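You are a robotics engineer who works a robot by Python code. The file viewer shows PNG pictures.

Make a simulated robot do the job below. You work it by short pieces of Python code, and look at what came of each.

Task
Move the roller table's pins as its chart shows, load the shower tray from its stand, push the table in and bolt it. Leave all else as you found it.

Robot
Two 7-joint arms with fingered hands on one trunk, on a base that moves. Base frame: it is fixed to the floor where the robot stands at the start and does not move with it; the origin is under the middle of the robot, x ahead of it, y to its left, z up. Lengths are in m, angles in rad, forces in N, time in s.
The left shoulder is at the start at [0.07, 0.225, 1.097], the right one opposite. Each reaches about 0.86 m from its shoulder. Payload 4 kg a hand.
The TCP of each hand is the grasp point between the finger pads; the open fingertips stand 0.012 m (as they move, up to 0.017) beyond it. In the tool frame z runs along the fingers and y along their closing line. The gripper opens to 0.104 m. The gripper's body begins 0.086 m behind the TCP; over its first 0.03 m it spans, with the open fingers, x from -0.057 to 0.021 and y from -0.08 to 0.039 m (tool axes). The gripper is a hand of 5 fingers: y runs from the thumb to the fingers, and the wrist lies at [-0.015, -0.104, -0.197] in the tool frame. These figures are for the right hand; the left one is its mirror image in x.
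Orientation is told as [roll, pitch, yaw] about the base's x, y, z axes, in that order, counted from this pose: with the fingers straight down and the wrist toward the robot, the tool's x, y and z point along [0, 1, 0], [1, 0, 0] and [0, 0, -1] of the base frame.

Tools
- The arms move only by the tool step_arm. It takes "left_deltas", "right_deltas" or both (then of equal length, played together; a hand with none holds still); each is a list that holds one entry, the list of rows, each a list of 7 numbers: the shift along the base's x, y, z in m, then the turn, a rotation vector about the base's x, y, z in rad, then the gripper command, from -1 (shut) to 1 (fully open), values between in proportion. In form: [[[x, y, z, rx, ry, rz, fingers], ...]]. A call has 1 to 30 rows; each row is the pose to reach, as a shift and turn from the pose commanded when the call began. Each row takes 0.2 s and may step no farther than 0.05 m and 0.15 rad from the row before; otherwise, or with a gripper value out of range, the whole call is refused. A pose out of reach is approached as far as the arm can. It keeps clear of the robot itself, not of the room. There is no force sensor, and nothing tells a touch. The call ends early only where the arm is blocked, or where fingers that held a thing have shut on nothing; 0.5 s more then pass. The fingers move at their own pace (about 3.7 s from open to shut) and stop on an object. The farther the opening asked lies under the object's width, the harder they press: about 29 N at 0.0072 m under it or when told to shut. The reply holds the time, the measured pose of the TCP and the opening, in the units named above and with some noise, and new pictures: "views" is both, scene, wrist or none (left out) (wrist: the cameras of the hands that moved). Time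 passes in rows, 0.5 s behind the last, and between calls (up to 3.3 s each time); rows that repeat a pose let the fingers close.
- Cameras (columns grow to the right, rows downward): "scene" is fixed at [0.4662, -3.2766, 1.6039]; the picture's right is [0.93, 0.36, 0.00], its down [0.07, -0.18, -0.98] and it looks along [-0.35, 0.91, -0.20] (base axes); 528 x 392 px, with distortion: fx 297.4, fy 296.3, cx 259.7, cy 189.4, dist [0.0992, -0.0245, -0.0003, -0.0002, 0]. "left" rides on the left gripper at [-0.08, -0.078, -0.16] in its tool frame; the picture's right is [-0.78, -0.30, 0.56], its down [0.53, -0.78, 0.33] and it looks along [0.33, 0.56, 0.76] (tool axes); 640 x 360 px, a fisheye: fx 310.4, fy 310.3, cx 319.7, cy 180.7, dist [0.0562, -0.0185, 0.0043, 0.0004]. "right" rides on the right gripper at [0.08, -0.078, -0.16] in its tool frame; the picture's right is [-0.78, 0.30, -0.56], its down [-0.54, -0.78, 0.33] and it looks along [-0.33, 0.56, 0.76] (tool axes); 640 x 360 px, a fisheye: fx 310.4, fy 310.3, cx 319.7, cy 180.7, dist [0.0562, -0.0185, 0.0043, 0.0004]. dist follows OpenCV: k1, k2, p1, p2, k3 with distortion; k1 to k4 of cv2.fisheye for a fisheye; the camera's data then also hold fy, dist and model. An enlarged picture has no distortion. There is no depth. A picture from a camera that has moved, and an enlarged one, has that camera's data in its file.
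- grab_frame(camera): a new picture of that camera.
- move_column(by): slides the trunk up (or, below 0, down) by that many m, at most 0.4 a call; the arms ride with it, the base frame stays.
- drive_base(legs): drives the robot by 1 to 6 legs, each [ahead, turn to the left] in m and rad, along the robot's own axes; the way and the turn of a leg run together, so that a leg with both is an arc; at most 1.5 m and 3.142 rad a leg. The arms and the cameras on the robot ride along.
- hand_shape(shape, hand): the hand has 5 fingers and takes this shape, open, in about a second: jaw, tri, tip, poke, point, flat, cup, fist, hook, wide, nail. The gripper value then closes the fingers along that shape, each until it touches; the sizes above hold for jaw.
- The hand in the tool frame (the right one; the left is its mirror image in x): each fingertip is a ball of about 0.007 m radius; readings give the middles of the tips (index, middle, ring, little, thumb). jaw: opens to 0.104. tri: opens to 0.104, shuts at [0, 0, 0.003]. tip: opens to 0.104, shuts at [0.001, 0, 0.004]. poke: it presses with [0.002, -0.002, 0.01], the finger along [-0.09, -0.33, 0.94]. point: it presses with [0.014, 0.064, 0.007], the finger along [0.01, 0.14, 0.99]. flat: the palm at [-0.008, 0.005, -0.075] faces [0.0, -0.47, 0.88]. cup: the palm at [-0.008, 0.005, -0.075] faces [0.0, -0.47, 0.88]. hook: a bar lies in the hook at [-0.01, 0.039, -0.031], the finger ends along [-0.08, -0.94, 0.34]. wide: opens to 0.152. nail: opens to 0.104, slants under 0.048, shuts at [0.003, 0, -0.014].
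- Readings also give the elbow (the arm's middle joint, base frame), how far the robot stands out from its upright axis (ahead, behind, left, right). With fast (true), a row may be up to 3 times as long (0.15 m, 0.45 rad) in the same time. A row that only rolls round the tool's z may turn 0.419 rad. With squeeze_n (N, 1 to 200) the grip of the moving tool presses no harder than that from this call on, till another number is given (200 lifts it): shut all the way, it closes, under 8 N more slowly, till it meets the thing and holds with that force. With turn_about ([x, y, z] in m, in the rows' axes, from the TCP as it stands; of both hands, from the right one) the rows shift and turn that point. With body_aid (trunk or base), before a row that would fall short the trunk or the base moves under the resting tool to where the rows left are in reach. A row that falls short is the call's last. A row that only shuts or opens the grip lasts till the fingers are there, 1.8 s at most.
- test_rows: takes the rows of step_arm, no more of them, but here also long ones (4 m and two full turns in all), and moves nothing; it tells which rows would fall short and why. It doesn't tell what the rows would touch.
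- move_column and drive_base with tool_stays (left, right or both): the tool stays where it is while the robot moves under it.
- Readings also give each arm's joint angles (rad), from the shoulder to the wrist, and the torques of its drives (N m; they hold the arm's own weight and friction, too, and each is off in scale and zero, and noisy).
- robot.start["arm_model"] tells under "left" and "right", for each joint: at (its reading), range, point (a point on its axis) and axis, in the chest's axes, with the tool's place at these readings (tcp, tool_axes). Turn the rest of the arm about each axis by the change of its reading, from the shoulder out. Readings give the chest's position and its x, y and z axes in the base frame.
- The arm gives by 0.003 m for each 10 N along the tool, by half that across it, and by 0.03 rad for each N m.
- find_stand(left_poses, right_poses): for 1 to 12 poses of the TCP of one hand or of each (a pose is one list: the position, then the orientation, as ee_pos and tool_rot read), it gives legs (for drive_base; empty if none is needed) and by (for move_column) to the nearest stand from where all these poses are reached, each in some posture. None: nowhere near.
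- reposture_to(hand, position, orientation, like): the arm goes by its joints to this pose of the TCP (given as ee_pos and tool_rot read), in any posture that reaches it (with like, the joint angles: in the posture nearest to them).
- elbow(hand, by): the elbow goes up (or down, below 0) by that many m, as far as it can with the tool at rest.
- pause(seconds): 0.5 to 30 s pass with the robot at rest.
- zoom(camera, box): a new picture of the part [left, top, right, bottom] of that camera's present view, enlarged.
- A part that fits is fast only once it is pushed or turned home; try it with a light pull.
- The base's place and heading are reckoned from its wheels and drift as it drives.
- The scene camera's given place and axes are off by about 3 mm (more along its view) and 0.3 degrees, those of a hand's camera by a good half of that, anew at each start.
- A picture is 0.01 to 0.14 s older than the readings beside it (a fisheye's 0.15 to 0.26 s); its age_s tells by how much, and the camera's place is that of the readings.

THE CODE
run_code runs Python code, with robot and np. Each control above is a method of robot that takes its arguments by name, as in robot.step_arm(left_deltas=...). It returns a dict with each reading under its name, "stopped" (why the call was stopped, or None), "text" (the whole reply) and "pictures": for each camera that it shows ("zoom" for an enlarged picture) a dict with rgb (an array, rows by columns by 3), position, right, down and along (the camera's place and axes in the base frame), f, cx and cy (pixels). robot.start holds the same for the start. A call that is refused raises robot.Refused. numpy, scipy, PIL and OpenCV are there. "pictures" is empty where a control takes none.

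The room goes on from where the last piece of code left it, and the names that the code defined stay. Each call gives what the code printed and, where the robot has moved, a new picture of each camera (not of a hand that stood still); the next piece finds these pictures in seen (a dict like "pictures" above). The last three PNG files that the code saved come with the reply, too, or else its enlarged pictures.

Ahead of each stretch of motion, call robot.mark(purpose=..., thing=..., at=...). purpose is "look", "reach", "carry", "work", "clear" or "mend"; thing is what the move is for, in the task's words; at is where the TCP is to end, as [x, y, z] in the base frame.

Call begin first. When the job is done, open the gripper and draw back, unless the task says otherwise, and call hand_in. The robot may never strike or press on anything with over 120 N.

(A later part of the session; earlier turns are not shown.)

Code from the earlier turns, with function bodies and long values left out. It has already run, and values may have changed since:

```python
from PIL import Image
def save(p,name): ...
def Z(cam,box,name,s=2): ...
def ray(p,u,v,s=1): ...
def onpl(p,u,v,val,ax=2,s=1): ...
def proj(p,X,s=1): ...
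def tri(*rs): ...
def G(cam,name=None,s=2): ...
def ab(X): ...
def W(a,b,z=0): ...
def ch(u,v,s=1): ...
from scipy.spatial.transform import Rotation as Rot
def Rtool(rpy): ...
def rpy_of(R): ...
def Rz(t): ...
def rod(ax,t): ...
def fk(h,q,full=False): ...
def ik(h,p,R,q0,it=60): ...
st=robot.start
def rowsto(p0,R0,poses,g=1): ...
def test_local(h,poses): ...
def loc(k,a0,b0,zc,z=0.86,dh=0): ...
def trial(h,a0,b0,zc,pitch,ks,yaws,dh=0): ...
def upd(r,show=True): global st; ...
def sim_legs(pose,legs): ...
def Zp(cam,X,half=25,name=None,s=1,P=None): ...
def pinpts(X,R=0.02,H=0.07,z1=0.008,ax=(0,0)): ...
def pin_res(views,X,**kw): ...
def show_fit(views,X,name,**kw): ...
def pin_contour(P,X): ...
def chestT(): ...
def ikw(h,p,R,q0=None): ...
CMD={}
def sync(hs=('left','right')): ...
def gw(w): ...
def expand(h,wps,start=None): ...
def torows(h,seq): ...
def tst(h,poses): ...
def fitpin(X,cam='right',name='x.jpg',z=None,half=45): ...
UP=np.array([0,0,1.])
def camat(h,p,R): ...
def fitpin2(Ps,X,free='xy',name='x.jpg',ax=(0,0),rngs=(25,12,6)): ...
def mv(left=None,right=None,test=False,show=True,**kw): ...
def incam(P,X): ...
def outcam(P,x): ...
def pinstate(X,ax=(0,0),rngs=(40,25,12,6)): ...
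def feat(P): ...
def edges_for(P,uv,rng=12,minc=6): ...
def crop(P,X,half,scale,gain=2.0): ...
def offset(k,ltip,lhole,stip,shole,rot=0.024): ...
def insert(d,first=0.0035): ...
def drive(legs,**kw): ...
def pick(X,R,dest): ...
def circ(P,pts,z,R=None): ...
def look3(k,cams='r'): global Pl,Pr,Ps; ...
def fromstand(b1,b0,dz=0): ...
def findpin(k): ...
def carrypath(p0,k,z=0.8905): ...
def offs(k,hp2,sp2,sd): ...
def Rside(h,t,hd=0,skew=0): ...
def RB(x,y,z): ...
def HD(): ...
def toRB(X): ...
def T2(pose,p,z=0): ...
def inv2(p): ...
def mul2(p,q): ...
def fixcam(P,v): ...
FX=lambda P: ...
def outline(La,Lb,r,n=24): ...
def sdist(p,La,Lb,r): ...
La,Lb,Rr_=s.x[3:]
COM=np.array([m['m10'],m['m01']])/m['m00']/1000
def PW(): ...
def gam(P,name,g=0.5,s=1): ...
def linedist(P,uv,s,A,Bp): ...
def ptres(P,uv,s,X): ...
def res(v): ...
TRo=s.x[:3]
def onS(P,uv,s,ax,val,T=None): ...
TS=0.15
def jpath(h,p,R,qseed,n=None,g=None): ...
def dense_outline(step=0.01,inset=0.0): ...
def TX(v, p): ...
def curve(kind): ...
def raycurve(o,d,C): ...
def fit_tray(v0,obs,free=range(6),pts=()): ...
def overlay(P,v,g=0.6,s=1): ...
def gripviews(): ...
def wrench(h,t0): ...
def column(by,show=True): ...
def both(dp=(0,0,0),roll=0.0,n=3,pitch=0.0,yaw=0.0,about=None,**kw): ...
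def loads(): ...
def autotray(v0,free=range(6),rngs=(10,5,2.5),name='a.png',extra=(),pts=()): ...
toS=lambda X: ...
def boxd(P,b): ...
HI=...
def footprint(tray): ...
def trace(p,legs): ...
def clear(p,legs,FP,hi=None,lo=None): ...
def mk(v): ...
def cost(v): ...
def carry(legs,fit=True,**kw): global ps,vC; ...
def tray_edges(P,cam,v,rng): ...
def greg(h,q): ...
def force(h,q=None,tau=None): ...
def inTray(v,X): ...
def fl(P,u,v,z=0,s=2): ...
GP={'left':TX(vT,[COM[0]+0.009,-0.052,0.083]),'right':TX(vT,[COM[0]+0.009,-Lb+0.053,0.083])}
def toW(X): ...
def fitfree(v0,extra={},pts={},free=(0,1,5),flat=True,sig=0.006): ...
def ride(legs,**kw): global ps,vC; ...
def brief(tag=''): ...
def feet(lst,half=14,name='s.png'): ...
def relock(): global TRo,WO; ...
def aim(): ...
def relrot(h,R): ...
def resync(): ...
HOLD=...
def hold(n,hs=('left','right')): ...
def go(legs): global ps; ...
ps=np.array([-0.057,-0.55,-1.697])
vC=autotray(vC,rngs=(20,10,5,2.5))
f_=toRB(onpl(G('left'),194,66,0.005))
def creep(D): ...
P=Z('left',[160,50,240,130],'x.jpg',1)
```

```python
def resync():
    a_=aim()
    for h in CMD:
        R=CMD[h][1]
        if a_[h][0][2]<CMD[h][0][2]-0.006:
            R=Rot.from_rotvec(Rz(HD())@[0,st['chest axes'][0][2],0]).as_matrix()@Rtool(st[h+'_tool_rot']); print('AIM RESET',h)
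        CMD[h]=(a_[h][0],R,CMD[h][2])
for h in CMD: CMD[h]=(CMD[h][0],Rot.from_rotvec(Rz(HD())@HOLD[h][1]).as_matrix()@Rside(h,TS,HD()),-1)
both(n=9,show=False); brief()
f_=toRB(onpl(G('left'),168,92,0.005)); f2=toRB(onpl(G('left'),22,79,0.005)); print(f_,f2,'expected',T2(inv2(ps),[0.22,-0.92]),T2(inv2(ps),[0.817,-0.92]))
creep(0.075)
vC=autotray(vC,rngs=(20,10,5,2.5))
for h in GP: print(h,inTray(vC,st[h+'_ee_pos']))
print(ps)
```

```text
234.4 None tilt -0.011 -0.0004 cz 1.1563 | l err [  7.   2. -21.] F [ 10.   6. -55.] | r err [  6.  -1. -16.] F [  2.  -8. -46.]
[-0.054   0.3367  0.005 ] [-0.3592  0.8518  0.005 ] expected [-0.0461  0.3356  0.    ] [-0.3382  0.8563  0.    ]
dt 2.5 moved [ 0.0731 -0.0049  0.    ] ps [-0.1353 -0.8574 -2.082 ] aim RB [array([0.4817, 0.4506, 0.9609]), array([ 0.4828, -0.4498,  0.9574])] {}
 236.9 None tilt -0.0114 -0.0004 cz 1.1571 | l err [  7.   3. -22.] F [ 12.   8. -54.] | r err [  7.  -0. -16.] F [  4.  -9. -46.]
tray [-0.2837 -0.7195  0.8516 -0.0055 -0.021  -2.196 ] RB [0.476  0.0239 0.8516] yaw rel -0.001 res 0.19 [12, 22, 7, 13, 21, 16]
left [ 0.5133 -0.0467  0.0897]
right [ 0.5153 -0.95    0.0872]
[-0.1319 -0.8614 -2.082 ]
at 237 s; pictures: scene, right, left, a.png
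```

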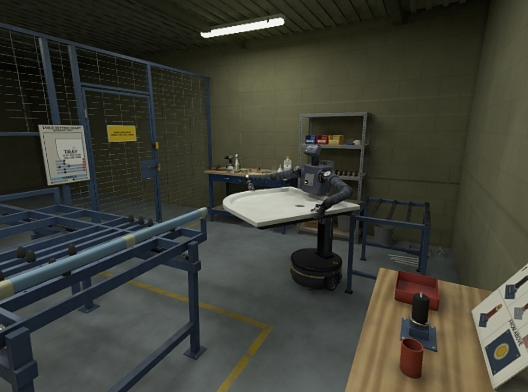

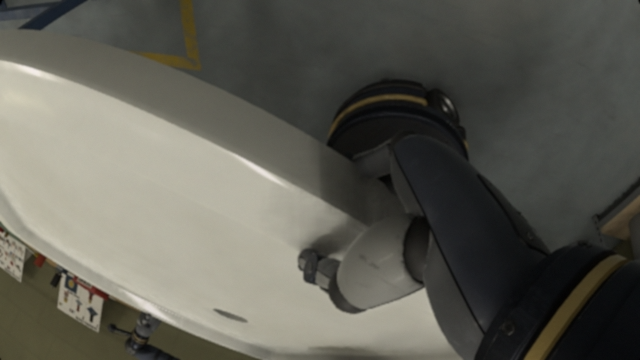

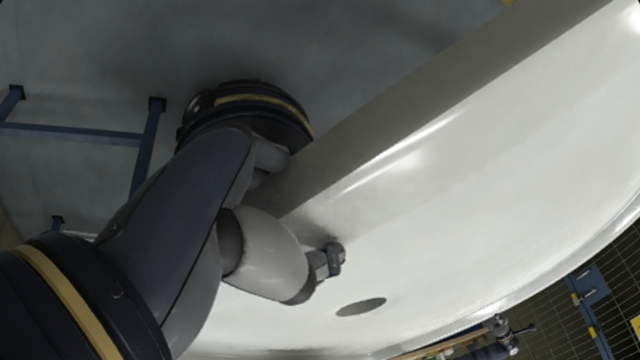

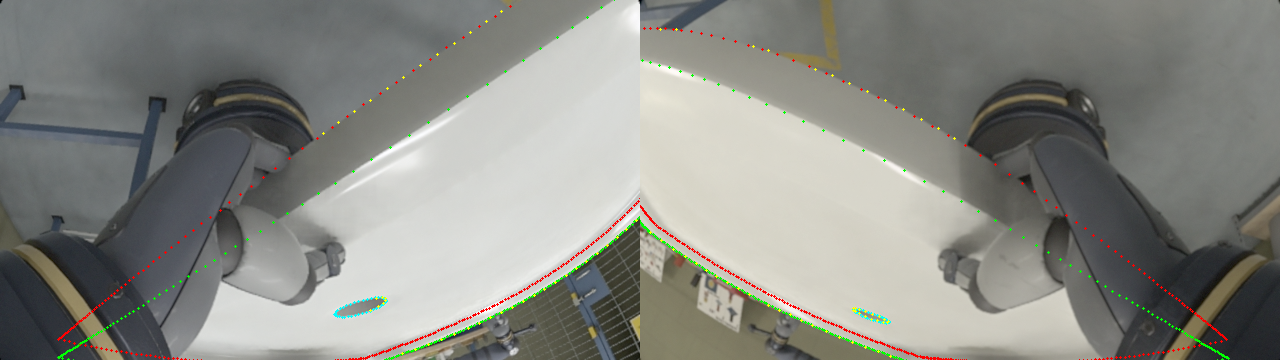

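```python
ps=np.array([-0.136,-0.861,-2.10]); relock()
go([[0,0.60]])
for i in range(3): creep(0.078)
vC=autotray(vC,rngs=(20,10,5,2.5))
for h in GP: print(h,inTray(vC,st[h+'_ee_pos']))
print(ps)
```

```text
dt 2.3 moved [-0.0004  0.0034  0.605 ] ps [-0.1329 -0.8624 -1.495 ] aim RB [array([0.4836, 0.4446, 0.9608]), array([ 0.4806, -0.4558,  0.9574])] {}
 239.2 None tilt -0.0108 0.0007 cz 1.1565 | l err [  6.   0. -20.] F [ 12.   6. -55.] | r err [  6.  -2. -16.] F [  3.  -8. -47.]
dt 2.5 moved [ 0.0781 -0.0048 -0.009 ] ps [-0.1353 -0.9393 -1.509 ] aim RB [array([0.479 , 0.4533, 0.9608]), array([ 0.4842, -0.4471,  0.9574])] {}
 241.7 None tilt -0.0116 -0.0004 cz 1.1568 | l err [  7.   2. -21.] F [ 11.   6. -54.] | r err [  8.  -1. -17.] F [  4.  -8. -46.]
dt 2.5 moved [0.08   0.0051 0.    ] ps [-0.1198 -1.0182 -1.5   ] aim RB [array([0.4772, 0.4478, 0.9608]), array([ 0.4812, -0.4526,  0.9574])] {}
 244.2 None tilt -0.0117 -0.0004 cz 1.1565 | l err [  6.   2. -21.] F [ 11.   6. -55.] | r err [  8.   0. -18.] F [  4.  -8. -47.]
dt 3.0 moved [0.0396 0.0005 0.    ] ps [-0.1216 -1.0561 -1.5   ] aim RB [array([0.4809, 0.4466, 0.9609]), array([ 0.4841, -0.4537,  0.9574])] {'stopped in leg 4': 'the robot was blocked; the commanded pose is now the measured one'}
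 247.2 stopped in leg 4: the robot was blocked; the commanded pose is now the measured one tilt -0.0079 -0.0004 cz 1.1566 | l err [  3.   2. -19.] F [  8.   7. -54.] | r err [  3.  -1. -15.] F [  0.  -9. -46.]
Traceback (most recent call last):
  File "code120", line 4, in <module>
    for i in range(3): creep(0.078)
                       ~~~~~^^^^^^^
  File "code115", line 5, in creep
    w=np.array([8,17,20,20,17,8])/90.; return go([[x,0] for x in D*w])
                                              ~~^^^^^^^^^^^^^^^^^^^^^^
  File "code113", line 21, in go
    if r['stopped']: relock(); raise RuntimeError('stopped')
                               ^^^^^^^^^^^^^^^^^^^^^^^^^^^^^
RuntimeError: stopped
at 247 s; pictures: scene, right, left
```

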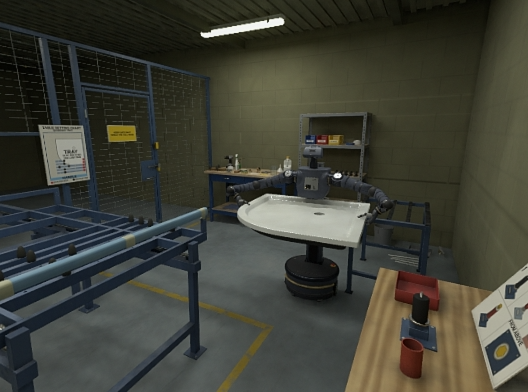

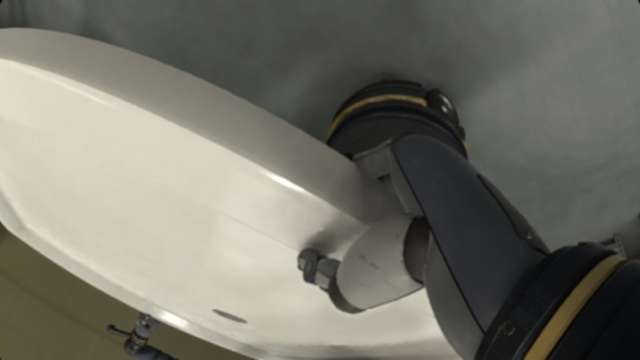

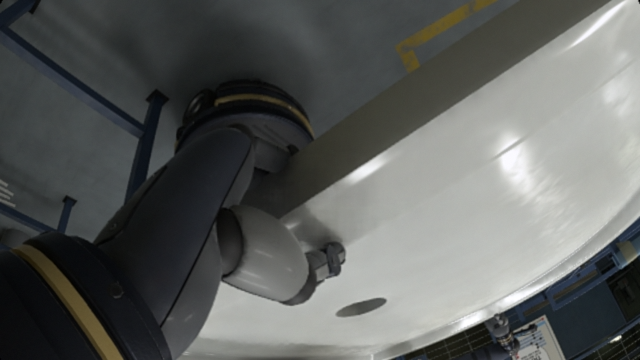

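```python
def settle(n=8):
    both(n=n,show=False); brief('settled')
def turn(phi,step=0.44):
    goal=ps[2]+phi; trips=0
    while abs(goal-ps[2])>0.012:
        rem=goal-ps[2]; n=int(np.ceil(abs(rem)/step-1e-6))
        go([[0,rem/n]])
settle(6)
robot.mark(purpose='carry',thing='shower tray',at=T2(mul2(TRo,[-0.122,-1.056,0.68]),[0.5,-0.48],0.883).tolist())
turn(0.436)
print(ps)
Ps=Z('scene',[300,170,460,290],'s.png',2)
```

```text
settled 248.4 None tilt -0.0103 -0.0004 cz 1.1558 | l err [  7.   1. -20.] F [ 11.   7. -55.] | r err [  5.  -1. -16.] F [  3.  -9. -47.]
dt 2.3 moved [ 0.0049 -0.0012  0.43  ] ps [-0.1225 -1.0611 -1.07  ] aim RB [array([0.4759, 0.4498, 0.9609]), array([ 0.4795, -0.4505,  0.9574])] {}
 250.7 None tilt -0.0107 -0.0012 cz 1.1557 | l err [  7.   4. -21.] F [ 10.   7. -55.] | r err [  6.  -0. -15.] F [  4.  -9. -47.]
[-0.1216 -1.0561 -1.064 ]
at 251 s; pictures: scene, right, left, s.png
```

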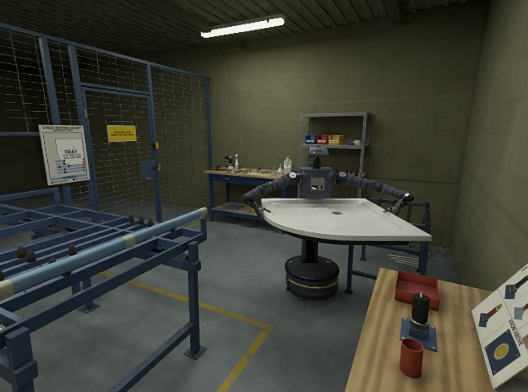

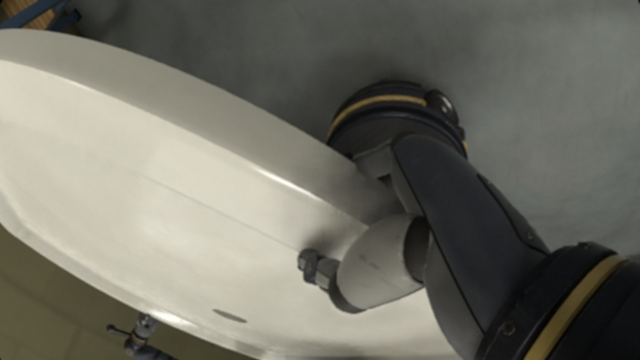

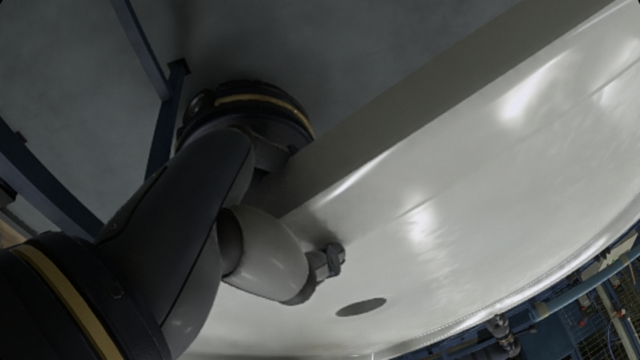

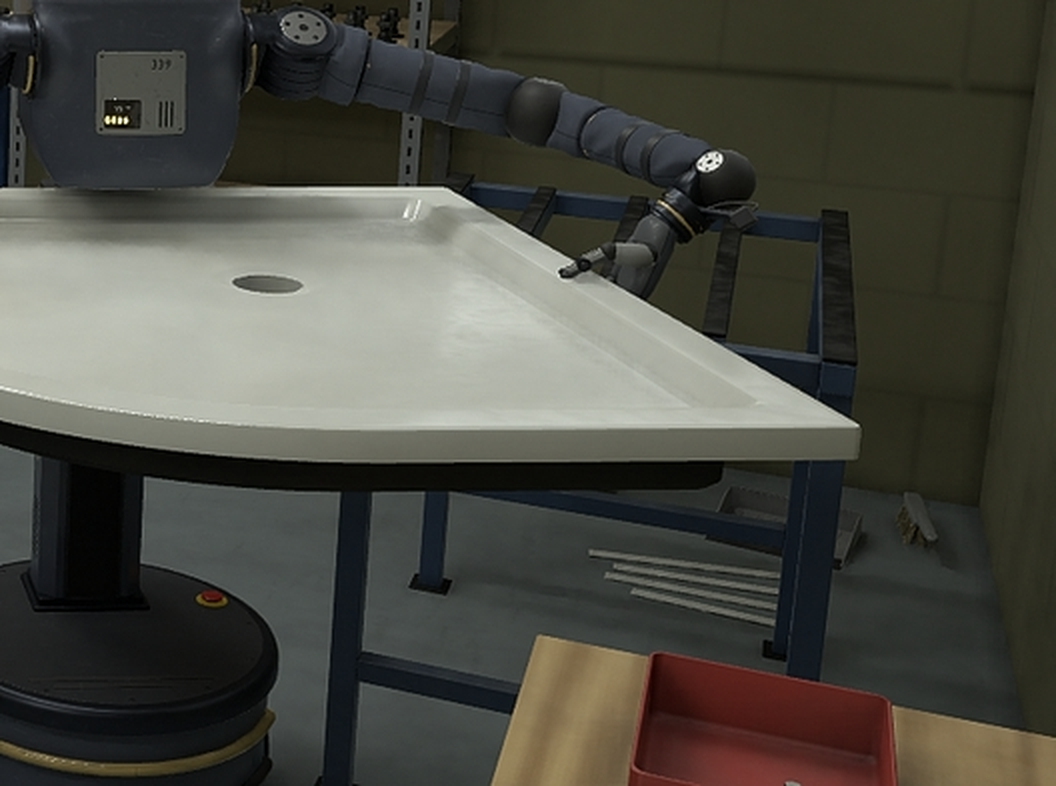

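```python
turn(0.68-ps[2])
vC=autotray(vC,rngs=(20,10,5,2.5))
for h in GP: print(h,inTray(vC,st[h+'_ee_pos']))
print(ps)
FEET=[(0.22,-0.92),(0.22,-0.08),(0.817,-0.92),(0.817,-0.08)]
for c in ('left','right'):
    print(c,[proj(G(c),T2(TRo,f,0.005))[0].round(0) for f in FEET])
```

```text
dt 2.2 moved [-0.0034 -0.0002  0.426 ] ps [-0.1235 -1.0531 -0.638 ] aim RB [array([0.4817, 0.4482, 0.9608]), array([ 0.4816, -0.4522,  0.9574])] {}
 252.9 None tilt -0.0106 -0.0008 cz 1.1572 | l err [  5.   1. -21.] F [ 11.   7. -55.] | r err [  7.  -1. -16.] F [  3.  -8. -46.]
dt 2.3 moved [0.0038 0.0009 0.423 ] ps [-0.1181 -1.0576 -0.205 ] aim RB [array([0.4784, 0.4488, 0.9608]), array([ 0.4782, -0.4516,  0.9574])] {}
 255.2 None tilt -0.0107 -0.0009 cz 1.1566 | l err [  6.   2. -20.] F [ 10.   8. -56.] | r err [  6.  -1. -16.] F [  3.  -8. -46.]
dt 2.3 moved [-0.0029  0.0024  0.431 ] ps [-0.124  -1.0532  0.239 ] aim RB [array([0.4825, 0.4451, 0.9609]), array([ 0.4795, -0.4552,  0.9574])] {}
 257.5 None tilt -0.0106 -0.0009 cz 1.1562 | l err [  6.   4. -21.] F [ 10.   8. -55.] | r err [  6.  -1. -16.] F [  4.  -8. -47.]
dt 2.2 moved [0.0004 0.0045 0.409 ] ps [-0.1223 -1.0516  0.653 ] aim RB [array([0.4762, 0.4459, 0.9608]), array([ 0.4814, -0.4544,  0.9574])] {}
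 259.7 None tilt -0.0107 -0.0008 cz 1.1568 | l err [  7.   2. -21.] F [ 10.   7. -55.] | r err [  6.  -0. -16.] F [  2.  -8. -46.]
tray [ 0.3718 -0.2634  0.8517 -0.0055 -0.0213  0.5198] RB [0.4715 0.0198 0.8517] yaw rel -0.0002 res 0.2 [12, 21, 7, 15, 22, 16]
left [ 0.5128 -0.0484  0.0907]
right [ 0.5176 -0.951   0.0867]
[-0.1216 -1.0561  0.68  ]
left [array([325.,  90.]), array([ 336., -145.]), array([450.,  82.]), array([ 501., -108.])]
right [array([350.,  57.]), array([175.,  84.]), array([ 309., -115.]), array([116., -30.])]
at 260 s; pictures: scene, right, left, a.png
```

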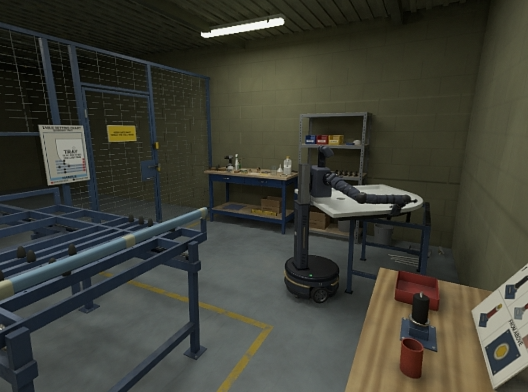

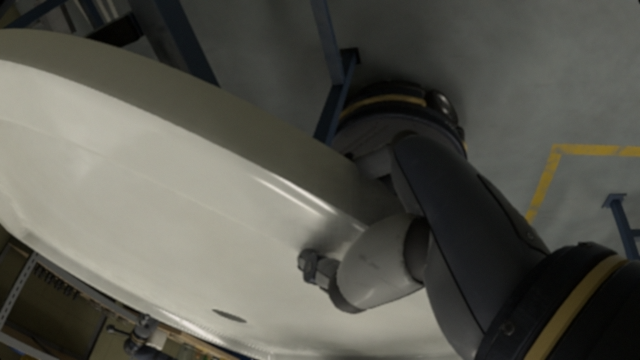

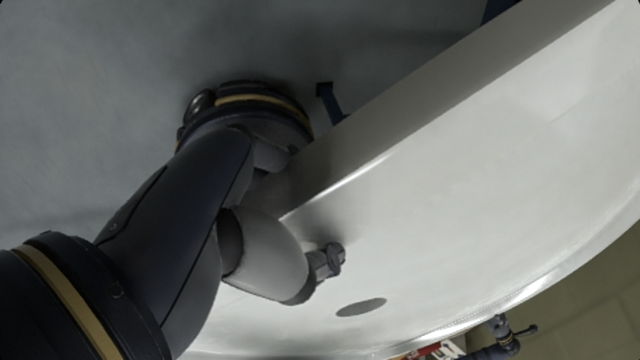

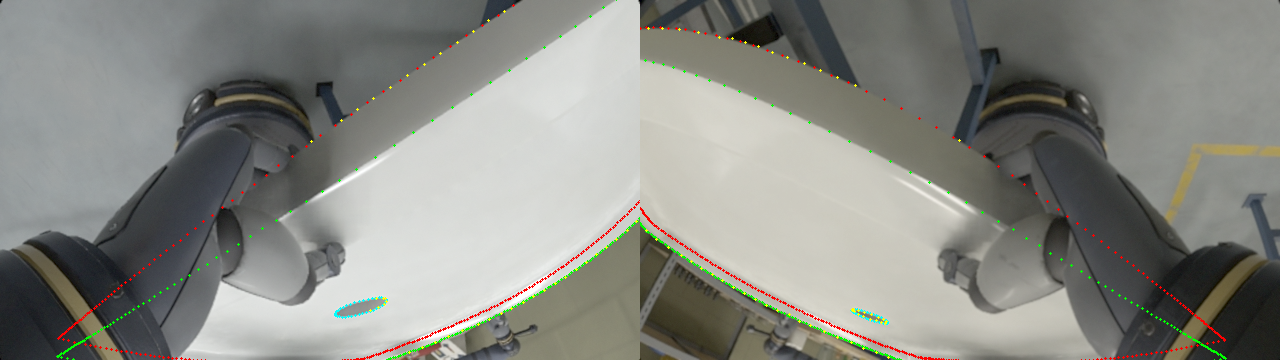

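```python
Rh=Rz(HD())
TG={'left':RB(0.512,0.416,0.883),'right':RB(0.514,-0.484,0.883)}
RG={h:Rside(h,TS,HD()-0.01) for h in TG}
for h in TG: print(tst(h,[(TG[h]+0.05*UP,RG[h]),(TG[h],RG[h])]),ikw(h,TG[h],RG[h])[:2])
robot.mark(purpose='carry',thing='shower tray',at=TG['right'].tolist())
both((0.028,-0.03,-0.03),pitch=0.01,n=9,show=False); brief()
mv(**{h:[(TG[h],RG[h],None,9)] for h in TG},show=False); brief(); loads()
vC[:3]+=Rh@[0.03,-0.03,-0.05]; vF,cw=fitfree(vC); print('c in S',T2(inv2(TRo),vF[:2]),vF[5]-TRo[2])
```

```text
every row is in reach (array([ 0.8829,  1.1247, -0.9113,  0.9972,  2.079 , -1.6213,  1.3141]), np.float64(1.3595583441043925e-06))
every row is in reach (array([ 0.8942,  0.9991, -0.6161,  0.6465,  1.7829, -1.8472,  1.1514]), np.float64(3.011613850858479e-05))
 262.5 None tilt -0.0113 0.0005 cz 1.1569 | l err [  6.   1. -21.] F [  9.   8. -55.] | r err [  5.  -1. -17.] F [  2.  -9. -47.]
 264.8 None tilt -0.0017 0.0011 cz 1.1586 | l err [1. 1. 4.] F [-2.  7. -2.] | r err [ 2. -1.  1.] F [ 3. -6. -7.]
left RB [0.5132 0.4174 0.8871] dtau [ 2.7 -2.8  0.2  2.3 -0.3  0.8  0. ] rot [-0.047 -0.005  0.002] fy [0.0155, 0.0065, 0.0122, 0.0335, -0.0147]
right RB [ 0.5155 -0.4853  0.8845] dtau [ 5.6 -3.2 -2.3  2.8 -0.3 -0.6 -0.4] rot [ 0.055 -0.007 -0.005] fy [0.0125, 0.0051, 0.0109, 0.0329, -0.0141]
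tilt -0.0017 chest [-0.0269, -0.5198, 1.1586]
tray [ 0.4105 -0.274   0.8     0.      0.      0.5198] RB [ 0.4998 -0.0086  0.8   ] yaw rel -0.0002 res 0.31 {'left': array([-0.003 ,  0.0029,  0.0001, -0.0008,  0.0016,  0.0006]), 'right': array([-0.0002,  0.0005, -0.0006,  0.0008, -0.0016,  0.0022])}
left [ 0.5128 -0.0498  0.0871]
right [ 0.5153 -0.9525  0.0845]
c in S [ 0.2724 -0.7485  0.    ] 0.6797532270025481
at 265 s; pictures: scene, right, left
```

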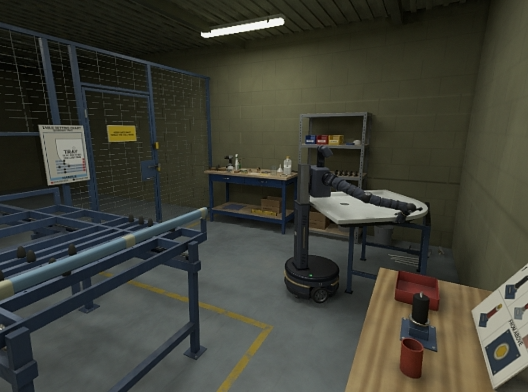

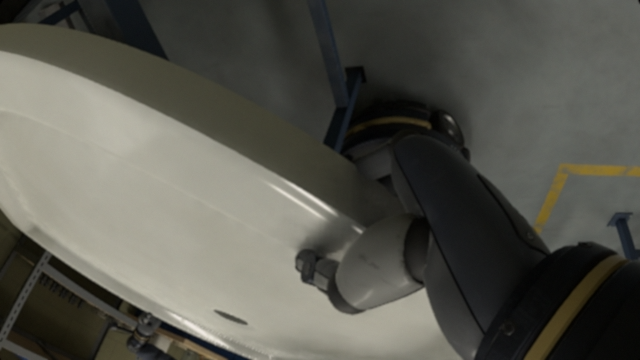

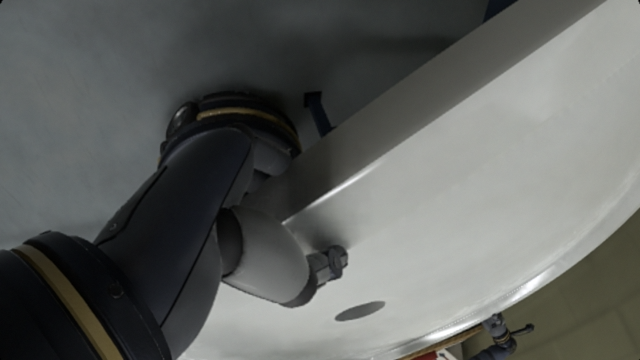

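```python
cS=np.r_[T2(inv2(TRo),vF[:2])[:2],vF[5]-TRo[2]]
g7=gw(0.06)
W={'left':[(RB(0.46,0.50,0.883),RG['left']),(RB(0.45,0.505,0.90),RG['left'])],'right':[(RB(0.42,-0.565,0.883),RG['right']),(RB(0.41,-0.57,0.90),RG['right'])]}
for h in W: print(tst(h,W[h]),ikw(h,*W[h][0])[:2])
robot.mark(purpose='clear',thing='shower tray',at=W['right'][-1][0].tolist())
mv(**{h:[(None,None,g7,1)] for h in W},show=False); print(st['left_gripper_width'],st['right_gripper_width'])
assert min(st['left_gripper_width'],st['right_gripper_width'])>0.05
mv(**{h:[(*W[h][0],g7,4),(*W[h][1],g7,1)] for h in W})
column(0.095)
vF,cw=fitfree(vF); print('c in S',T2(inv2(TRo),vF[:2]),vF[5]-TRo[2])
```

```text
every row is in reach (array([ 0.8783,  1.1456, -0.8819,  0.7243,  2.0375, -1.7887,  1.0741]), np.float64(1.5277323345543672e-05))
every row is in reach (array([ 0.814 ,  1.1239, -0.5801,  0.4965,  1.7693, -1.9523,  0.9058]), np.float64(2.5364144320566744e-05))
0.0598 0.0591
268.7 left [0.1136, 0.146, 0.899] err [ 1.5 -1.  -1. ] rerr [0.004 0.001 0.008] w 0.0596 q [0.841, 1.211, -0.843, 0.817, 2.063, -1.791, 1.122] el [-0.1399, 0.0272, 1.0804] tau [11.23, 15.81, 4.39, 1.58, 0.69, -0.26, -0.1]
268.7 right [0.6116, -0.8041, 0.9017] err [0.1 1.6 1.7] rerr [-0.003  0.001  0.006] w 0.059 q [0.775, 1.175, -0.543, 0.571, 1.798, -1.979, 0.946] el [0.3894, -0.8848, 1.0711] tau [8.38, 13.85, 2.75, 1.29, 0.58, -0.23, 0.08]
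stopped None t 270.4 base [-0.0275, -0.5148, 0.52] chest [-0.0276, -0.5202, 1.2522]
left [0.113, 0.1468, 0.9943] [-0.002, 1.417, 2.086] w 0.0595 q [0.873, 1.215, -0.897, 0.81, 2.087, -1.782, 1.115] el [-0.1414, 0.028, 1.1798] tau [11.13, 16.35, 4.76, 2.07, 0.76, -0.18, -0.03]
right [0.612, -0.8055, 0.9976] [-0.021, 1.418, -1.076] w 0.0584 q [0.792, 1.18, -0.586, 0.565, 1.824, -1.972, 0.942] el [0.3884, -0.8891, 1.1679] tau [8.46, 14.35, 3.04, 1.71, 0.76, -0.22, 0.18]
tray [ 0.4127 -0.2739  0.8     0.      0.      0.5138] RB [ 0.5017 -0.0097  0.8   ] yaw rel -0.0062 res 0.38 {'left': array([ 0.0039, -0.0009, -0.    ,  0.0002, -0.0013,  0.001 ]), 'right': array([-0.0019, -0.0012, -0.0046, -0.0002,  0.0013, -0.0013])}
left [0.4452 0.0379 0.1943]
right [ 0.4117 -1.0367  0.1976]
c in S [ 0.2746 -0.7481  0.    ] 0.6738382021848593
at 270 s; pictures: scene, right, left
```

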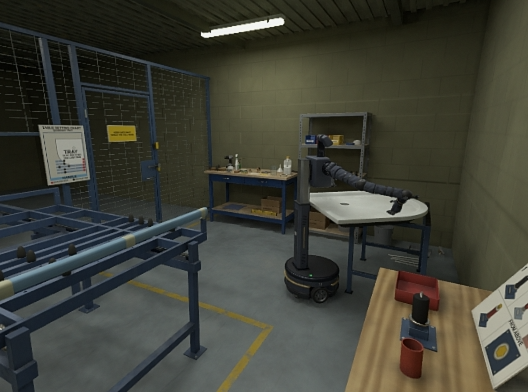

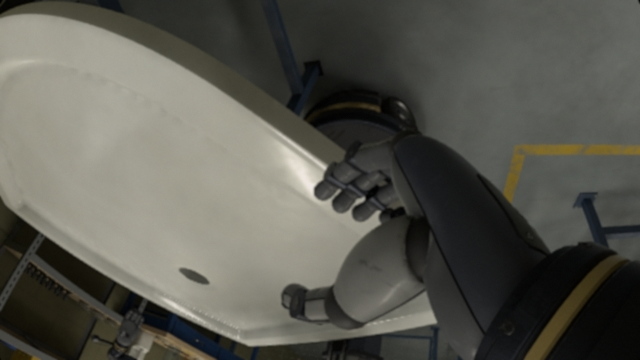

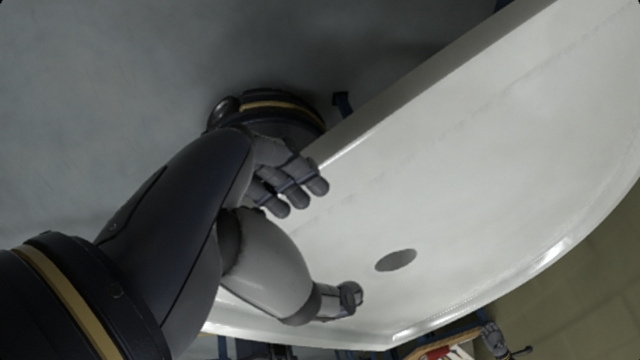

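```python
cS=np.array([0.2735,-0.7483,0.677]); TS0=mul2(cS,[-COM[0],-COM[1],0]); print('tray origin in S',TS0)
B2=mul2(TS0,[La/2,0.0,-np.pi/2]); print('B2',B2,np.hypot(B2[0]-0.22,B2[1]+0.08))
def armpts(h,q):
    x,R,P,Ax=fk(h,np.array(q),True); s_=1 if h=='right' else -1
    pts=[(P[1],0.08),(P[3],0.06),((P[3]+P[5])/2,0.055),(P[5],0.06),(x+R@[0.09*s_,-0.085,-0.17],0.03),(x+R@[0,0,-0.03],0.07)]
    return np.array([[p[0],p[1],p[2],r] for p,r in pts])
q=np.array(st['left_joint angles'])
for y in (0.4,0.3,0.2,0.1,0.0):
    q,e,_=ikw('left',RB(0.43,y,1.0),RG['left'],q); print(y,q.round(2),round(e,4),armpts('left',q)[[1,3]].round(2).tolist())
print(tst('left',[(RB(0.43,0.1,1.0),RG['left'])]))
```

```text
tray origin in S [-0.4139 -0.6903  0.677 ]
B2 [-0.0042 -0.361  -0.8938] 0.3595309945465544
0.4 [ 0.65  1.41 -0.87  1.4   2.26 -1.45  1.36] 0.0 [[0.12, 0.55, -0.05, 0.06], [0.42, 0.58, -0.12, 0.06]]
0.3 [ 0.65  1.39 -0.89  1.7   2.19 -1.24  1.61] 0.0 [[0.13, 0.55, -0.05, 0.06], [0.42, 0.48, -0.12, 0.06]]
0.2 [ 0.7   1.26 -0.92  1.91  2.   -1.1   1.92] 0.0 [[0.15, 0.53, -0.08, 0.06], [0.42, 0.38, -0.12, 0.06]]
0.1 [ 0.78  1.05 -1.01  2.02  1.76 -1.04  2.26] 0.0 [[0.2, 0.5, -0.12, 0.06], [0.42, 0.28, -0.12, 0.06]]
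0.0 [ 0.87  0.79 -1.11  2.03  1.51 -1.03  2.56] 0.0 [[0.26, 0.45, -0.15, 0.06], [0.42, 0.18, -0.12, 0.06]]
every row is in reach
at 270 s; pictures: scene
```

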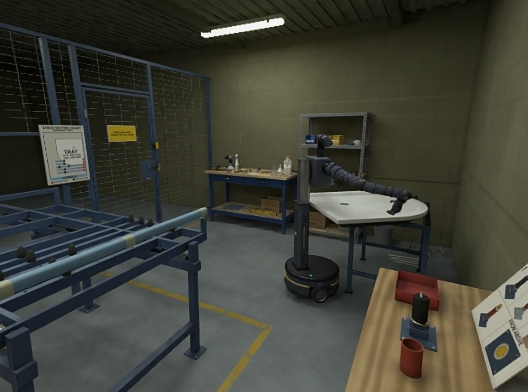

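```python
from scipy.optimize import minimize
q=np.array(st['left_joint angles'])
for y in (0.4,0.3,0.2,0.12): q,e,_=ikw('left',RB(0.43,y,1.0),RG['left'],q)
AP=np.vstack([armpts('left',q),armpts('right',st['right_joint angles'])])
HI['shelf']=(-0.83,0.08,0.40,1)
COL=np.array([[x,y] for x in (-0.19,-0.12,-0.05) for y in (-0.085,0,0.085)])
def tr2(p,legs,n=14):
    out=[np.array(p,float)[None]]; p=np.array(p,float); s=np.arange(1,n+1)/n
    for d,t in legs:
        ch=d*s*np.sinc(t*s/2/np.pi); a=p[2]+t*s/2
        T=np.stack([p[0]+ch*np.cos(a),p[1]+ch*np.sin(a),p[2]+t*s],1); out.append(T); p=T[-1]
    return np.vstack(out)
def sweep(T,FP):
    c,s=np.cos(T[:,2])[:,None],np.sin(T[:,2])[:,None]
    return np.stack([(T[:,:1]+c*FP[:,0]-s*FP[:,1]).ravel(),(T[:,1:2]+s*FP[:,0]+c*FP[:,1]).ravel()],1)
def gaps(p,legs):
    T=tr2(p,legs); P=sweep(T,AP); o={}
    for k,b in HI.items():
        if k!='wood': o[k]=(boxd(P,b).reshape(len(T),-1)-AP[:,3]).min(1)
    C=sweep(T,COL); Ct=(C-TS0[:2])@Rz(TS0[2])[:2,:2]
    o['col']=boxd(Ct,(0,La,-Lb,0)).reshape(len(T),-1).min(1); o['col'][:5]+=np.linspace(0.03,0,5)
    o['legs']=np.minimum(np.hypot(T[:,0]-0.22,T[:,1]+0.08),np.hypot(T[:,0]-0.22,T[:,1]+0.92))-0.285
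    return o
goal=mul2(B2,[-0.06,0,0]); best=[]
for x0 in ([-0.25,1.57,0.6,0,0.25,-1.57,0.3,0,0.2,-1.57],[-0.25,1.57,0.6,0,0.4,-1.7,0.5,-1.4],[-0.3,1.57,0.6,-0.2,0.9,-2.9],[-0.25,-1.57,-0.6,0.3,0.1,1.2,0.6,-1.5],[-0.5,-1.57,-0.4,1.2,0.9,-1.2]):
    x0=np.array(x0); f=lambda x:np.sqrt((x[::2]/0.4)**2+(x[1::2]/0.9)**2+1e-4).sum()+0.7*len(x)/2
    s=minimize(f,x0,method='SLSQP',bounds=[(-1.5,1.5),(-3.1,3.1)]*(len(x0)//2),constraints=[{'type':'eq','fun':lambda x:tr2(ps,x.reshape(-1,2))[-1]-goal},{'type':'ineq','fun':lambda x:np.concatenate(list(gaps(ps,x.reshape(-1,2)).values()))-0.08}],options={'maxiter':300})
    print(s.success,round(s.fun,2),s.x.reshape(-1,2).round(3).tolist(),{k:round(v.min(),3) for k,v in gaps(ps,s.x.reshape(-1,2)).items()}); best.append(s)
```

```text
False 11.1 [[-0.347, 1.053], [0.545, 0.652], [0.387, -1.49], [0.392, -0.417], [0.187, -1.371]] {'wall': np.float64(0.419), 'shelf': np.float64(0.08), 'bench': np.float64(0.247), 'table': np.float64(0.651), 'col': np.float64(0.077), 'legs': np.float64(0.08)}
False 10.94 [[-0.617, 0.029], [0.055, 1.268], [1.261, -1.432], [0.206, -1.416]] {'wall': np.float64(0.419), 'shelf': np.float64(0.08), 'bench': np.float64(0.255), 'table': np.float64(0.442), 'col': np.float64(0.069), 'legs': np.float64(0.08)}
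False 9.72 [[-0.331, 1.354], [0.659, 0.168], [1.006, -3.075]] {'wall': np.float64(0.416), 'shelf': np.float64(0.08), 'bench': np.float64(0.137), 'table': np.float64(0.577), 'col': np.float64(0.031), 'legs': np.float64(0.083)}
False 11.38 [[-0.388, -1.822], [-0.692, 1.005], [0.804, 0.961], [0.236, -1.717]] {'wall': np.float64(0.419), 'shelf': np.float64(0.08), 'bench': np.float64(0.323), 'table': np.float64(0.129), 'col': np.float64(0.074), 'legs': np.float64(0.08)}
False 7.03 [[-0.158, -0.716], [-0.079, 1.334], [0.306, -2.188]] {'wall': np.float64(0.419), 'shelf': np.float64(0.849), 'bench': np.float64(0.85), 'table': np.float64(0.206), 'col': np.float64(-0.086), 'legs': np.float64(0.067)}
at 270 s; pictures: none, as the robot has not moved
```

```python
LG=best[0].x.reshape(-1,2)
robot.mark(purpose='reach',thing='shower tray',at=T2(mul2(TRo,B2),[0.485,-0.473],0.883).tolist())
mv(left=[(RB(0.43,0.12,1.005),RG['left'],None,9)],right=[(RB(0.40,-0.565,1.005),RG['right'],None,9)])
print(toRB(st['left_elbow']),st['stands out'],st['chest position'])
AP=np.vstack([armpts(h,st[h+'_joint angles']) for h in ('left','right')]); g_=gaps(ps,LG); print({k:round(v.min(),3) for k,v in g_.items()})
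t0=st['time']; b0=np.array(st['robot x, y, heading'])
drive(LG[:3]); print('dt',st['time']-t0,'planned',sim_legs(ps,LG[:3]),'odom',mul2(inv2(TRo),st['robot x, y, heading']))
ps=sim_legs(ps,LG[:3]); relock()
def trayloc():
    global ps,vF
    v0=np.r_[T2(TRo,cS[:2],0.8),0,0,cS[2]+TRo[2]]
    v1=autotray(v0,free=(0,1,5),rngs=(30,20,10,5))
    vF,cw=fitfree(v1)
    p=mul2(cS,mul2(inv2([vF[0],vF[1],vF[5]]),st['robot x, y, heading'])); print('ps',ps,'->',p); return p
p_=trayloc()
```

```text
273.3 left [0.2883, -0.2001, 1.0041] err [ 2.3 -3.1 -0.9] rerr [0.006 0.002 0.007] w 0.0595 q [0.787, 1.101, -0.998, 2.018, 1.799, -1.045, 2.218] el [-0.1181, 0.0209, 1.1421] tau [10.66, 7.64, 5.12, 2.88, 0.54, 0.45, -0.02]
273.3 right [0.601, -0.8068, 1.0086] err [ 0.6 -0.4  3.6] rerr [-0.004 -0.     0.007] w 0.0584 q [0.684, 1.248, -0.543, 0.698, 1.916, -1.95, 1.005] el [0.3772, -0.9046, 1.1733] tau [7.39, 14.97, 3.61, 1.25, 0.72, -0.07, 0.14]
[0.1876 0.5099 1.1421] [0.474, 0.27, 0.588, 0.804] [-0.028, -0.5202, 1.251]
{'wall': np.float64(0.429), 'shelf': np.float64(0.079), 'bench': np.float64(0.247), 'table': np.float64(0.651), 'col': np.float64(0.077), 'legs': np.float64(0.08)}
stopped None t 283.4 base [-0.3238, 0.0613, 0.747] chest [-0.3198, 0.0622, 1.2512]
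left [-0.0808, 0.4446, 1.0033] [-0.004, 1.419, 2.301] w 0.0595 q [0.785, 1.101, -0.997, 2.018, 1.801, -1.047, 2.218] el [-0.5246, 0.5695, 1.1425] tau [11.21, 8.26, 5.58, 2.73, 0.64, 0.35, -0.01]
right [0.3562, -0.0822, 1.0078] [-0.015, 1.42, -0.851] w 0.0584 q [0.681, 1.248, -0.539, 0.698, 1.915, -1.951, 1.005] el [0.1547, -0.227, 1.1734] tau [7.63, 14.79, 3.49, 1.12, 0.69, -0.12, 0.15]
EXTRA {'cut short': 'leg 3'}
dt 10.099999999999966 planned [-0.5153 -0.5411  0.8946] odom [-0.5059 -0.5345  0.907 ]
tray [ 0.44   -0.2903  0.8     0.      0.      0.5033] RB [ 0.3215 -0.7769  0.8   ] yaw rel -0.2437 res 0.42 [21, 31, 17, 0, 32, 10]
tray [ 0.4384 -0.2833  0.8     0.      0.      0.5044] RB [ 0.3251 -0.7707  0.8   ] yaw rel -0.2426 res 0.37 {'left': array([ 0.0027,  0.0002,  0.0011,  0.0012, -0.0036,  0.0004]), 'right': array([ 0.0057, -0.002 , -0.0059, -0.0012,  0.0036,  0.0011])}
left [0.3967 0.4124 0.2033]
right [ 0.5247 -0.26    0.2078]
ps [-0.5153 -0.5411  0.8946] -> [-0.5366 -0.5397  0.9196]
at 283 s; pictures: scene, right, left, a.png
```

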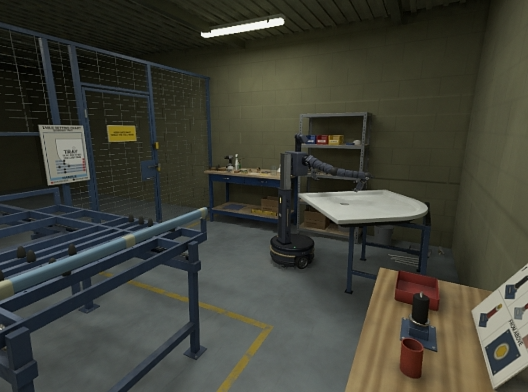

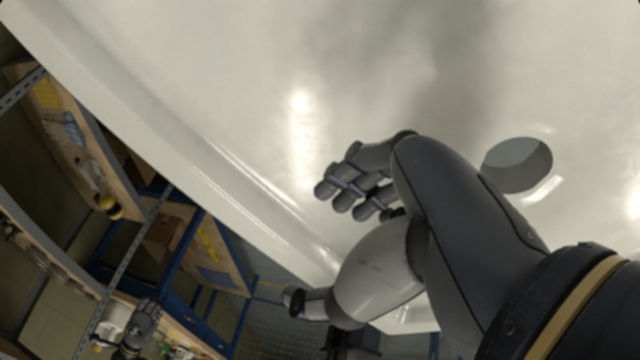

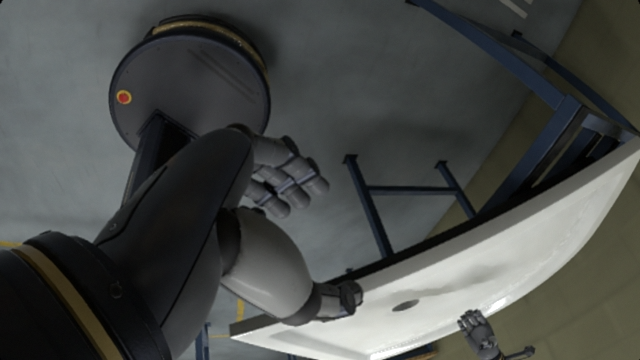

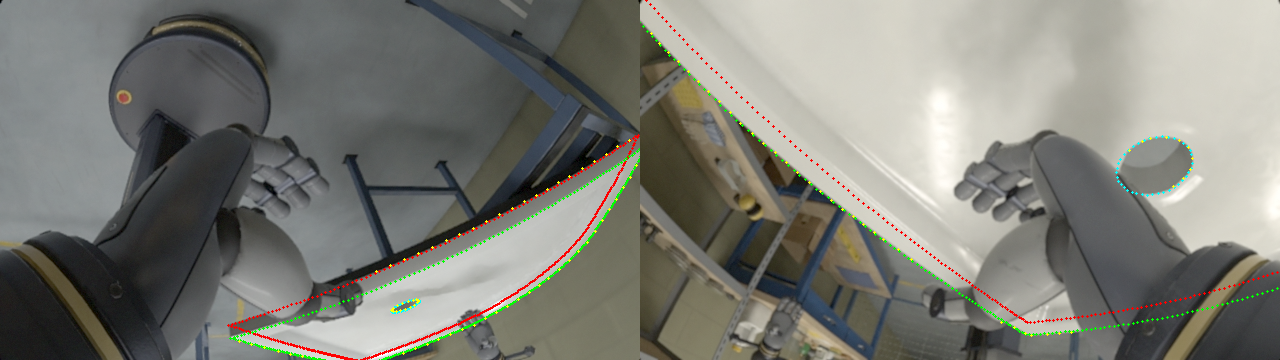

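```python
print([l for l in st['text'].split('\n') if 'cut' in l])
ps=p_.copy(); relock()
goal=mul2(B2,[-0.05,0,0])
s=minimize(lambda x:-x[4],np.r_[LG[3:].ravel(),0.05],method='SLSQP',constraints=[{'type':'eq','fun':lambda x:tr2(ps,x[:4].reshape(-1,2))[-1]-goal},{'type':'ineq','fun':lambda x:np.concatenate(list(gaps(ps,x[:4].reshape(-1,2)).values()))-x[4]}])
L2=s.x[:4].reshape(-1,2); print(L2,{k:round(v.min(),3) for k,v in gaps(ps,L2).items()},tr2(ps,L2)[-1]-goal)
assert s.x[4]>0.07
t0=st['time']; drive(L2); print('dt',st['time']-t0,'odom',mul2(inv2(TRo),st['robot x, y, heading']))
ps=sim_legs(ps,L2); relock(); p_=trayloc(); print('B2 rel',mul2(inv2(p_),B2))
```

```text
['cut short: leg 3']
[[ 0.4153 -0.4759]
 [ 0.2009 -1.3376]] {'wall': np.float64(0.606), 'shelf': np.float64(0.067), 'bench': np.float64(0.229), 'table': np.float64(0.923), 'col': np.float64(0.1), 'legs': np.float64(0.067)} [-0.  0.  0.]
Traceback (most recent call last):
  File "code128", line 7, in <module>
    assert s.x[4]>0.07
           ^^^^^^^^^^^
AssertionError
at 283 s; pictures: none, as the robot has not moved
```

```python
goal=mul2(B2,[-0.025,-0.005,0])
gg=lambda x:np.concatenate([v+(0.03 if k=='legs' else 0) for k,v in gaps(ps,x[:4].reshape(-1,2)).items()])
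s=minimize(lambda x:-x[4],np.r_[L2.ravel(),0.05],method='SLSQP',constraints=[{'type':'eq','fun':lambda x:tr2(ps,x[:4].reshape(-1,2))[-1]-goal},{'type':'ineq','fun':lambda x:gg(x)-x[4]}])
L2=s.x[:4].reshape(-1,2); print(L2,{k:round(v.min(),3) for k,v in gaps(ps,L2).items()},tr2(ps,L2)[-1]-goal)
assert s.x[4]>0.065
t0=st['time']; drive(L2); print('dt',st['time']-t0,'odom',mul2(inv2(TRo),st['robot x, y, heading']))
ps=sim_legs(ps,L2) if not st['stopped'] else mul2(inv2(TRo),st['robot x, y, heading']); relock(); p_=trayloc(); print('B2 rel',mul2(inv2(p_),B2))
```

```text
[[ 0.3932 -0.485 ]
 [ 0.2316 -1.3284]] {'wall': np.float64(0.609), 'shelf': np.float64(0.081), 'bench': np.float64(0.23), 'table': np.float64(0.906), 'col': np.float64(0.075), 'legs': np.float64(0.074)} [-0.  0.  0.]
stopped None t 289.1 base [0.2086, 0.1658, -1.004] chest [0.2099, 0.1699, 1.2501]
left [0.5446, -0.1322, 1.0038] [-0.005, 1.417, 0.556] w 0.0595 q [0.784, 1.101, -0.997, 2.016, 1.801, -1.047, 2.217] el [0.7468, 0.2809, 1.1451] tau [10.65, 9.09, 5.46, 2.79, 0.72, 0.47, -0.06]
right [-0.049, -0.47, 1.0084] [-0.016, 1.418, -2.593] w 0.0584 q [0.679, 1.248, -0.536, 0.7, 1.913, -1.951, 1.005] el [-0.1584, -0.2456, 1.1744] tau [6.95, 15.82, 3.74, 1.32, 0.75, -0.04, 0.15]
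dt 5.7000000000000455 odom [-0.03   -0.3453 -0.8314]
tray [ 0.4503 -0.2813  0.8     0.      0.      0.5345] RB [ 0.507  -0.0362  0.8   ] yaw rel 1.5385 res 0.35 [0, 34, 17, 11, 36, 17]
tray [ 0.4518 -0.2773  0.8     0.      0.      0.5469] RB [ 0.5044 -0.0327  0.8   ] yaw rel 1.5509 res 0.35 {'left': array([ 0.0067, -0.0038,  0.    , -0.0043, -0.0022,  0.0035]), 'right': array([ 0.0002, -0.001 ,  0.0033,  0.0043,  0.0022, -0.001 ])}
left [ 0.6542 -0.4001  0.2038]
right [-0.0285 -0.38    0.2084]
ps [-0.0238 -0.3447 -0.8938] -> [-0.0252 -0.3405 -0.8739]
B2 rel [ 0.0292  0.0029 -0.0199]
at 289 s; pictures: scene, right, left, a.png
```

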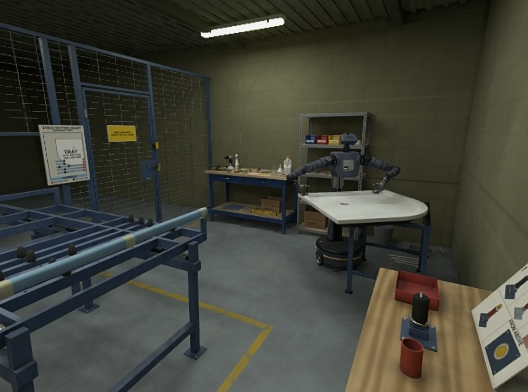

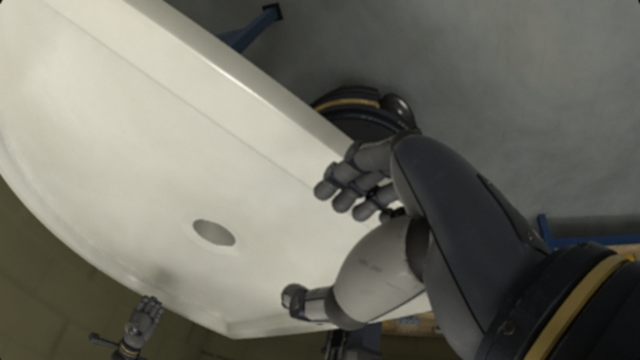

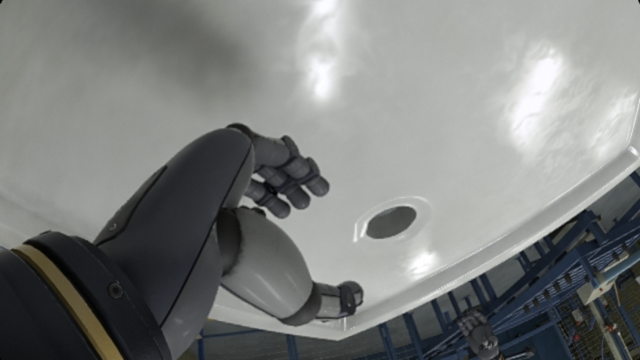

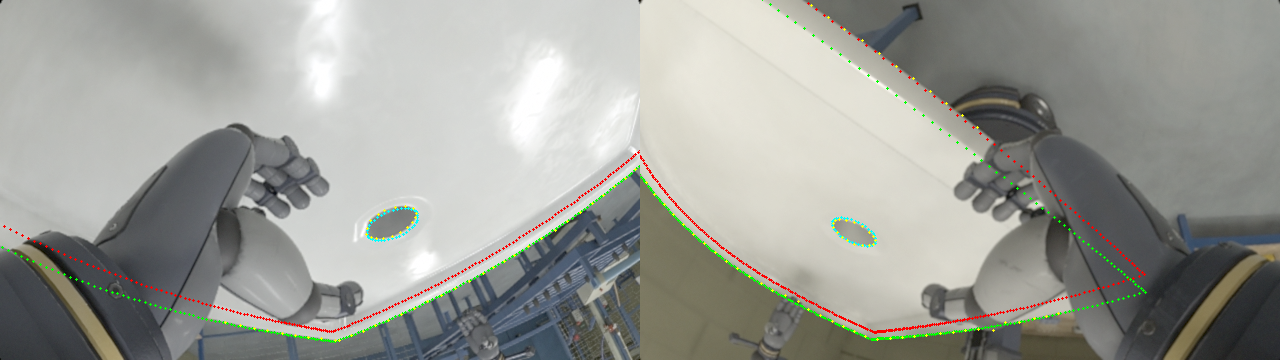

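```python
ps=p_.copy(); relock()
drive([[0.045,-0.026]]); ps=sim_legs(ps,[[0.045,-0.026]]); relock()
hd=cS[2]+TRo[2]-np.pi/2; v0=np.r_[T2(TRo,cS[:2],0.8),0,0,cS[2]+TRo[2]]
RG={h:Rside(h,TS,hd) for h in CMD}
PRE={'left':TX(v0,[La+0.035,-0.40,0.083]),'right':TX(v0,[-0.035,-0.40,0.083])}
GP={'left':TX(v0,[La-0.052,-0.4863,0.083]),'right':TX(v0,[0.052,-0.4863,0.083])}
for h in PRE: print(toRB(PRE[h]),toRB(GP[h]),tst(h,[(PRE[h]+0.11*UP,RG[h]),(PRE[h],RG[h]),(GP[h],RG[h])]))
mv(left=[(PRE['left']+0.11*UP,RG['left'],None,10)])
p_=trayloc()
```

```text
stopped None t 290.6 base [0.2345, 0.1332, -1.024] chest [0.2329, 0.1315, 1.2509]
left [0.56, -0.1774, 1.0039] [-0.013, 1.419, 0.525] w 0.0595 q [0.784, 1.101, -0.997, 2.016, 1.801, -1.047, 2.217] el [0.7704, 0.2311, 1.1427] tau [11.62, 8.54, 5.2, 2.8, 0.59, 0.35, 0.02]
right [-0.0404, -0.5013, 1.0083] [-0.009, 1.418, -2.611] w 0.0584 q [0.681, 1.248, -0.536, 0.698, 1.913, -1.951, 1.004] el [-0.1426, -0.2781, 1.1747] tau [7.06, 15.6, 3.6, 1.27, 0.75, -0.04, 0.13]
[0.3807 0.5661 0.883 ] [0.4675 0.4796 0.883 ] every row is in reach
[ 0.3875 -0.5551  0.883 ] [ 0.4733 -0.4676  0.883 ] every row is in reach
293.4 left [0.9161, 0.102, 0.9921] err [ 0.1 -0.3 -0.9] rerr [-0.002 -0.002 -0.004] w 0.0595 q [0.7, 1.33, -0.82, 0.716, 2.133, -1.855, 0.916] el [0.7684, 0.2922, 1.1907] tau [7.86, 20.98, 3.57, 1.67, 0.64, -0.16, 0.0]
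tray [ 0.455  -0.2791  0.8     0.      0.      0.5261] RB [ 0.4669 -0.0261  0.8   ] yaw rel 1.5501 res 0.32 [17, 36, 17, 7, 37, 17]
tray [ 0.4512 -0.2755  0.8     0.      0.      0.5468] RB [ 0.4618 -0.0274  0.8   ] yaw rel 1.5708 res 0.42 {'left': array([ 0.0026,  0.    ,  0.0009, -0.004 , -0.0026,  0.0018]), 'right': array([ 0.0014,  0.0018,  0.0055,  0.004 ,  0.0026, -0.0002])}
left [ 1.0928 -0.3951  0.1921]
right [-0.04   -0.4134  0.2076]
ps [ 0.0033 -0.3754 -0.8999] -> [ 0.0056 -0.3711 -0.8938]
at 293 s; pictures: scene, right, left, a.png
```

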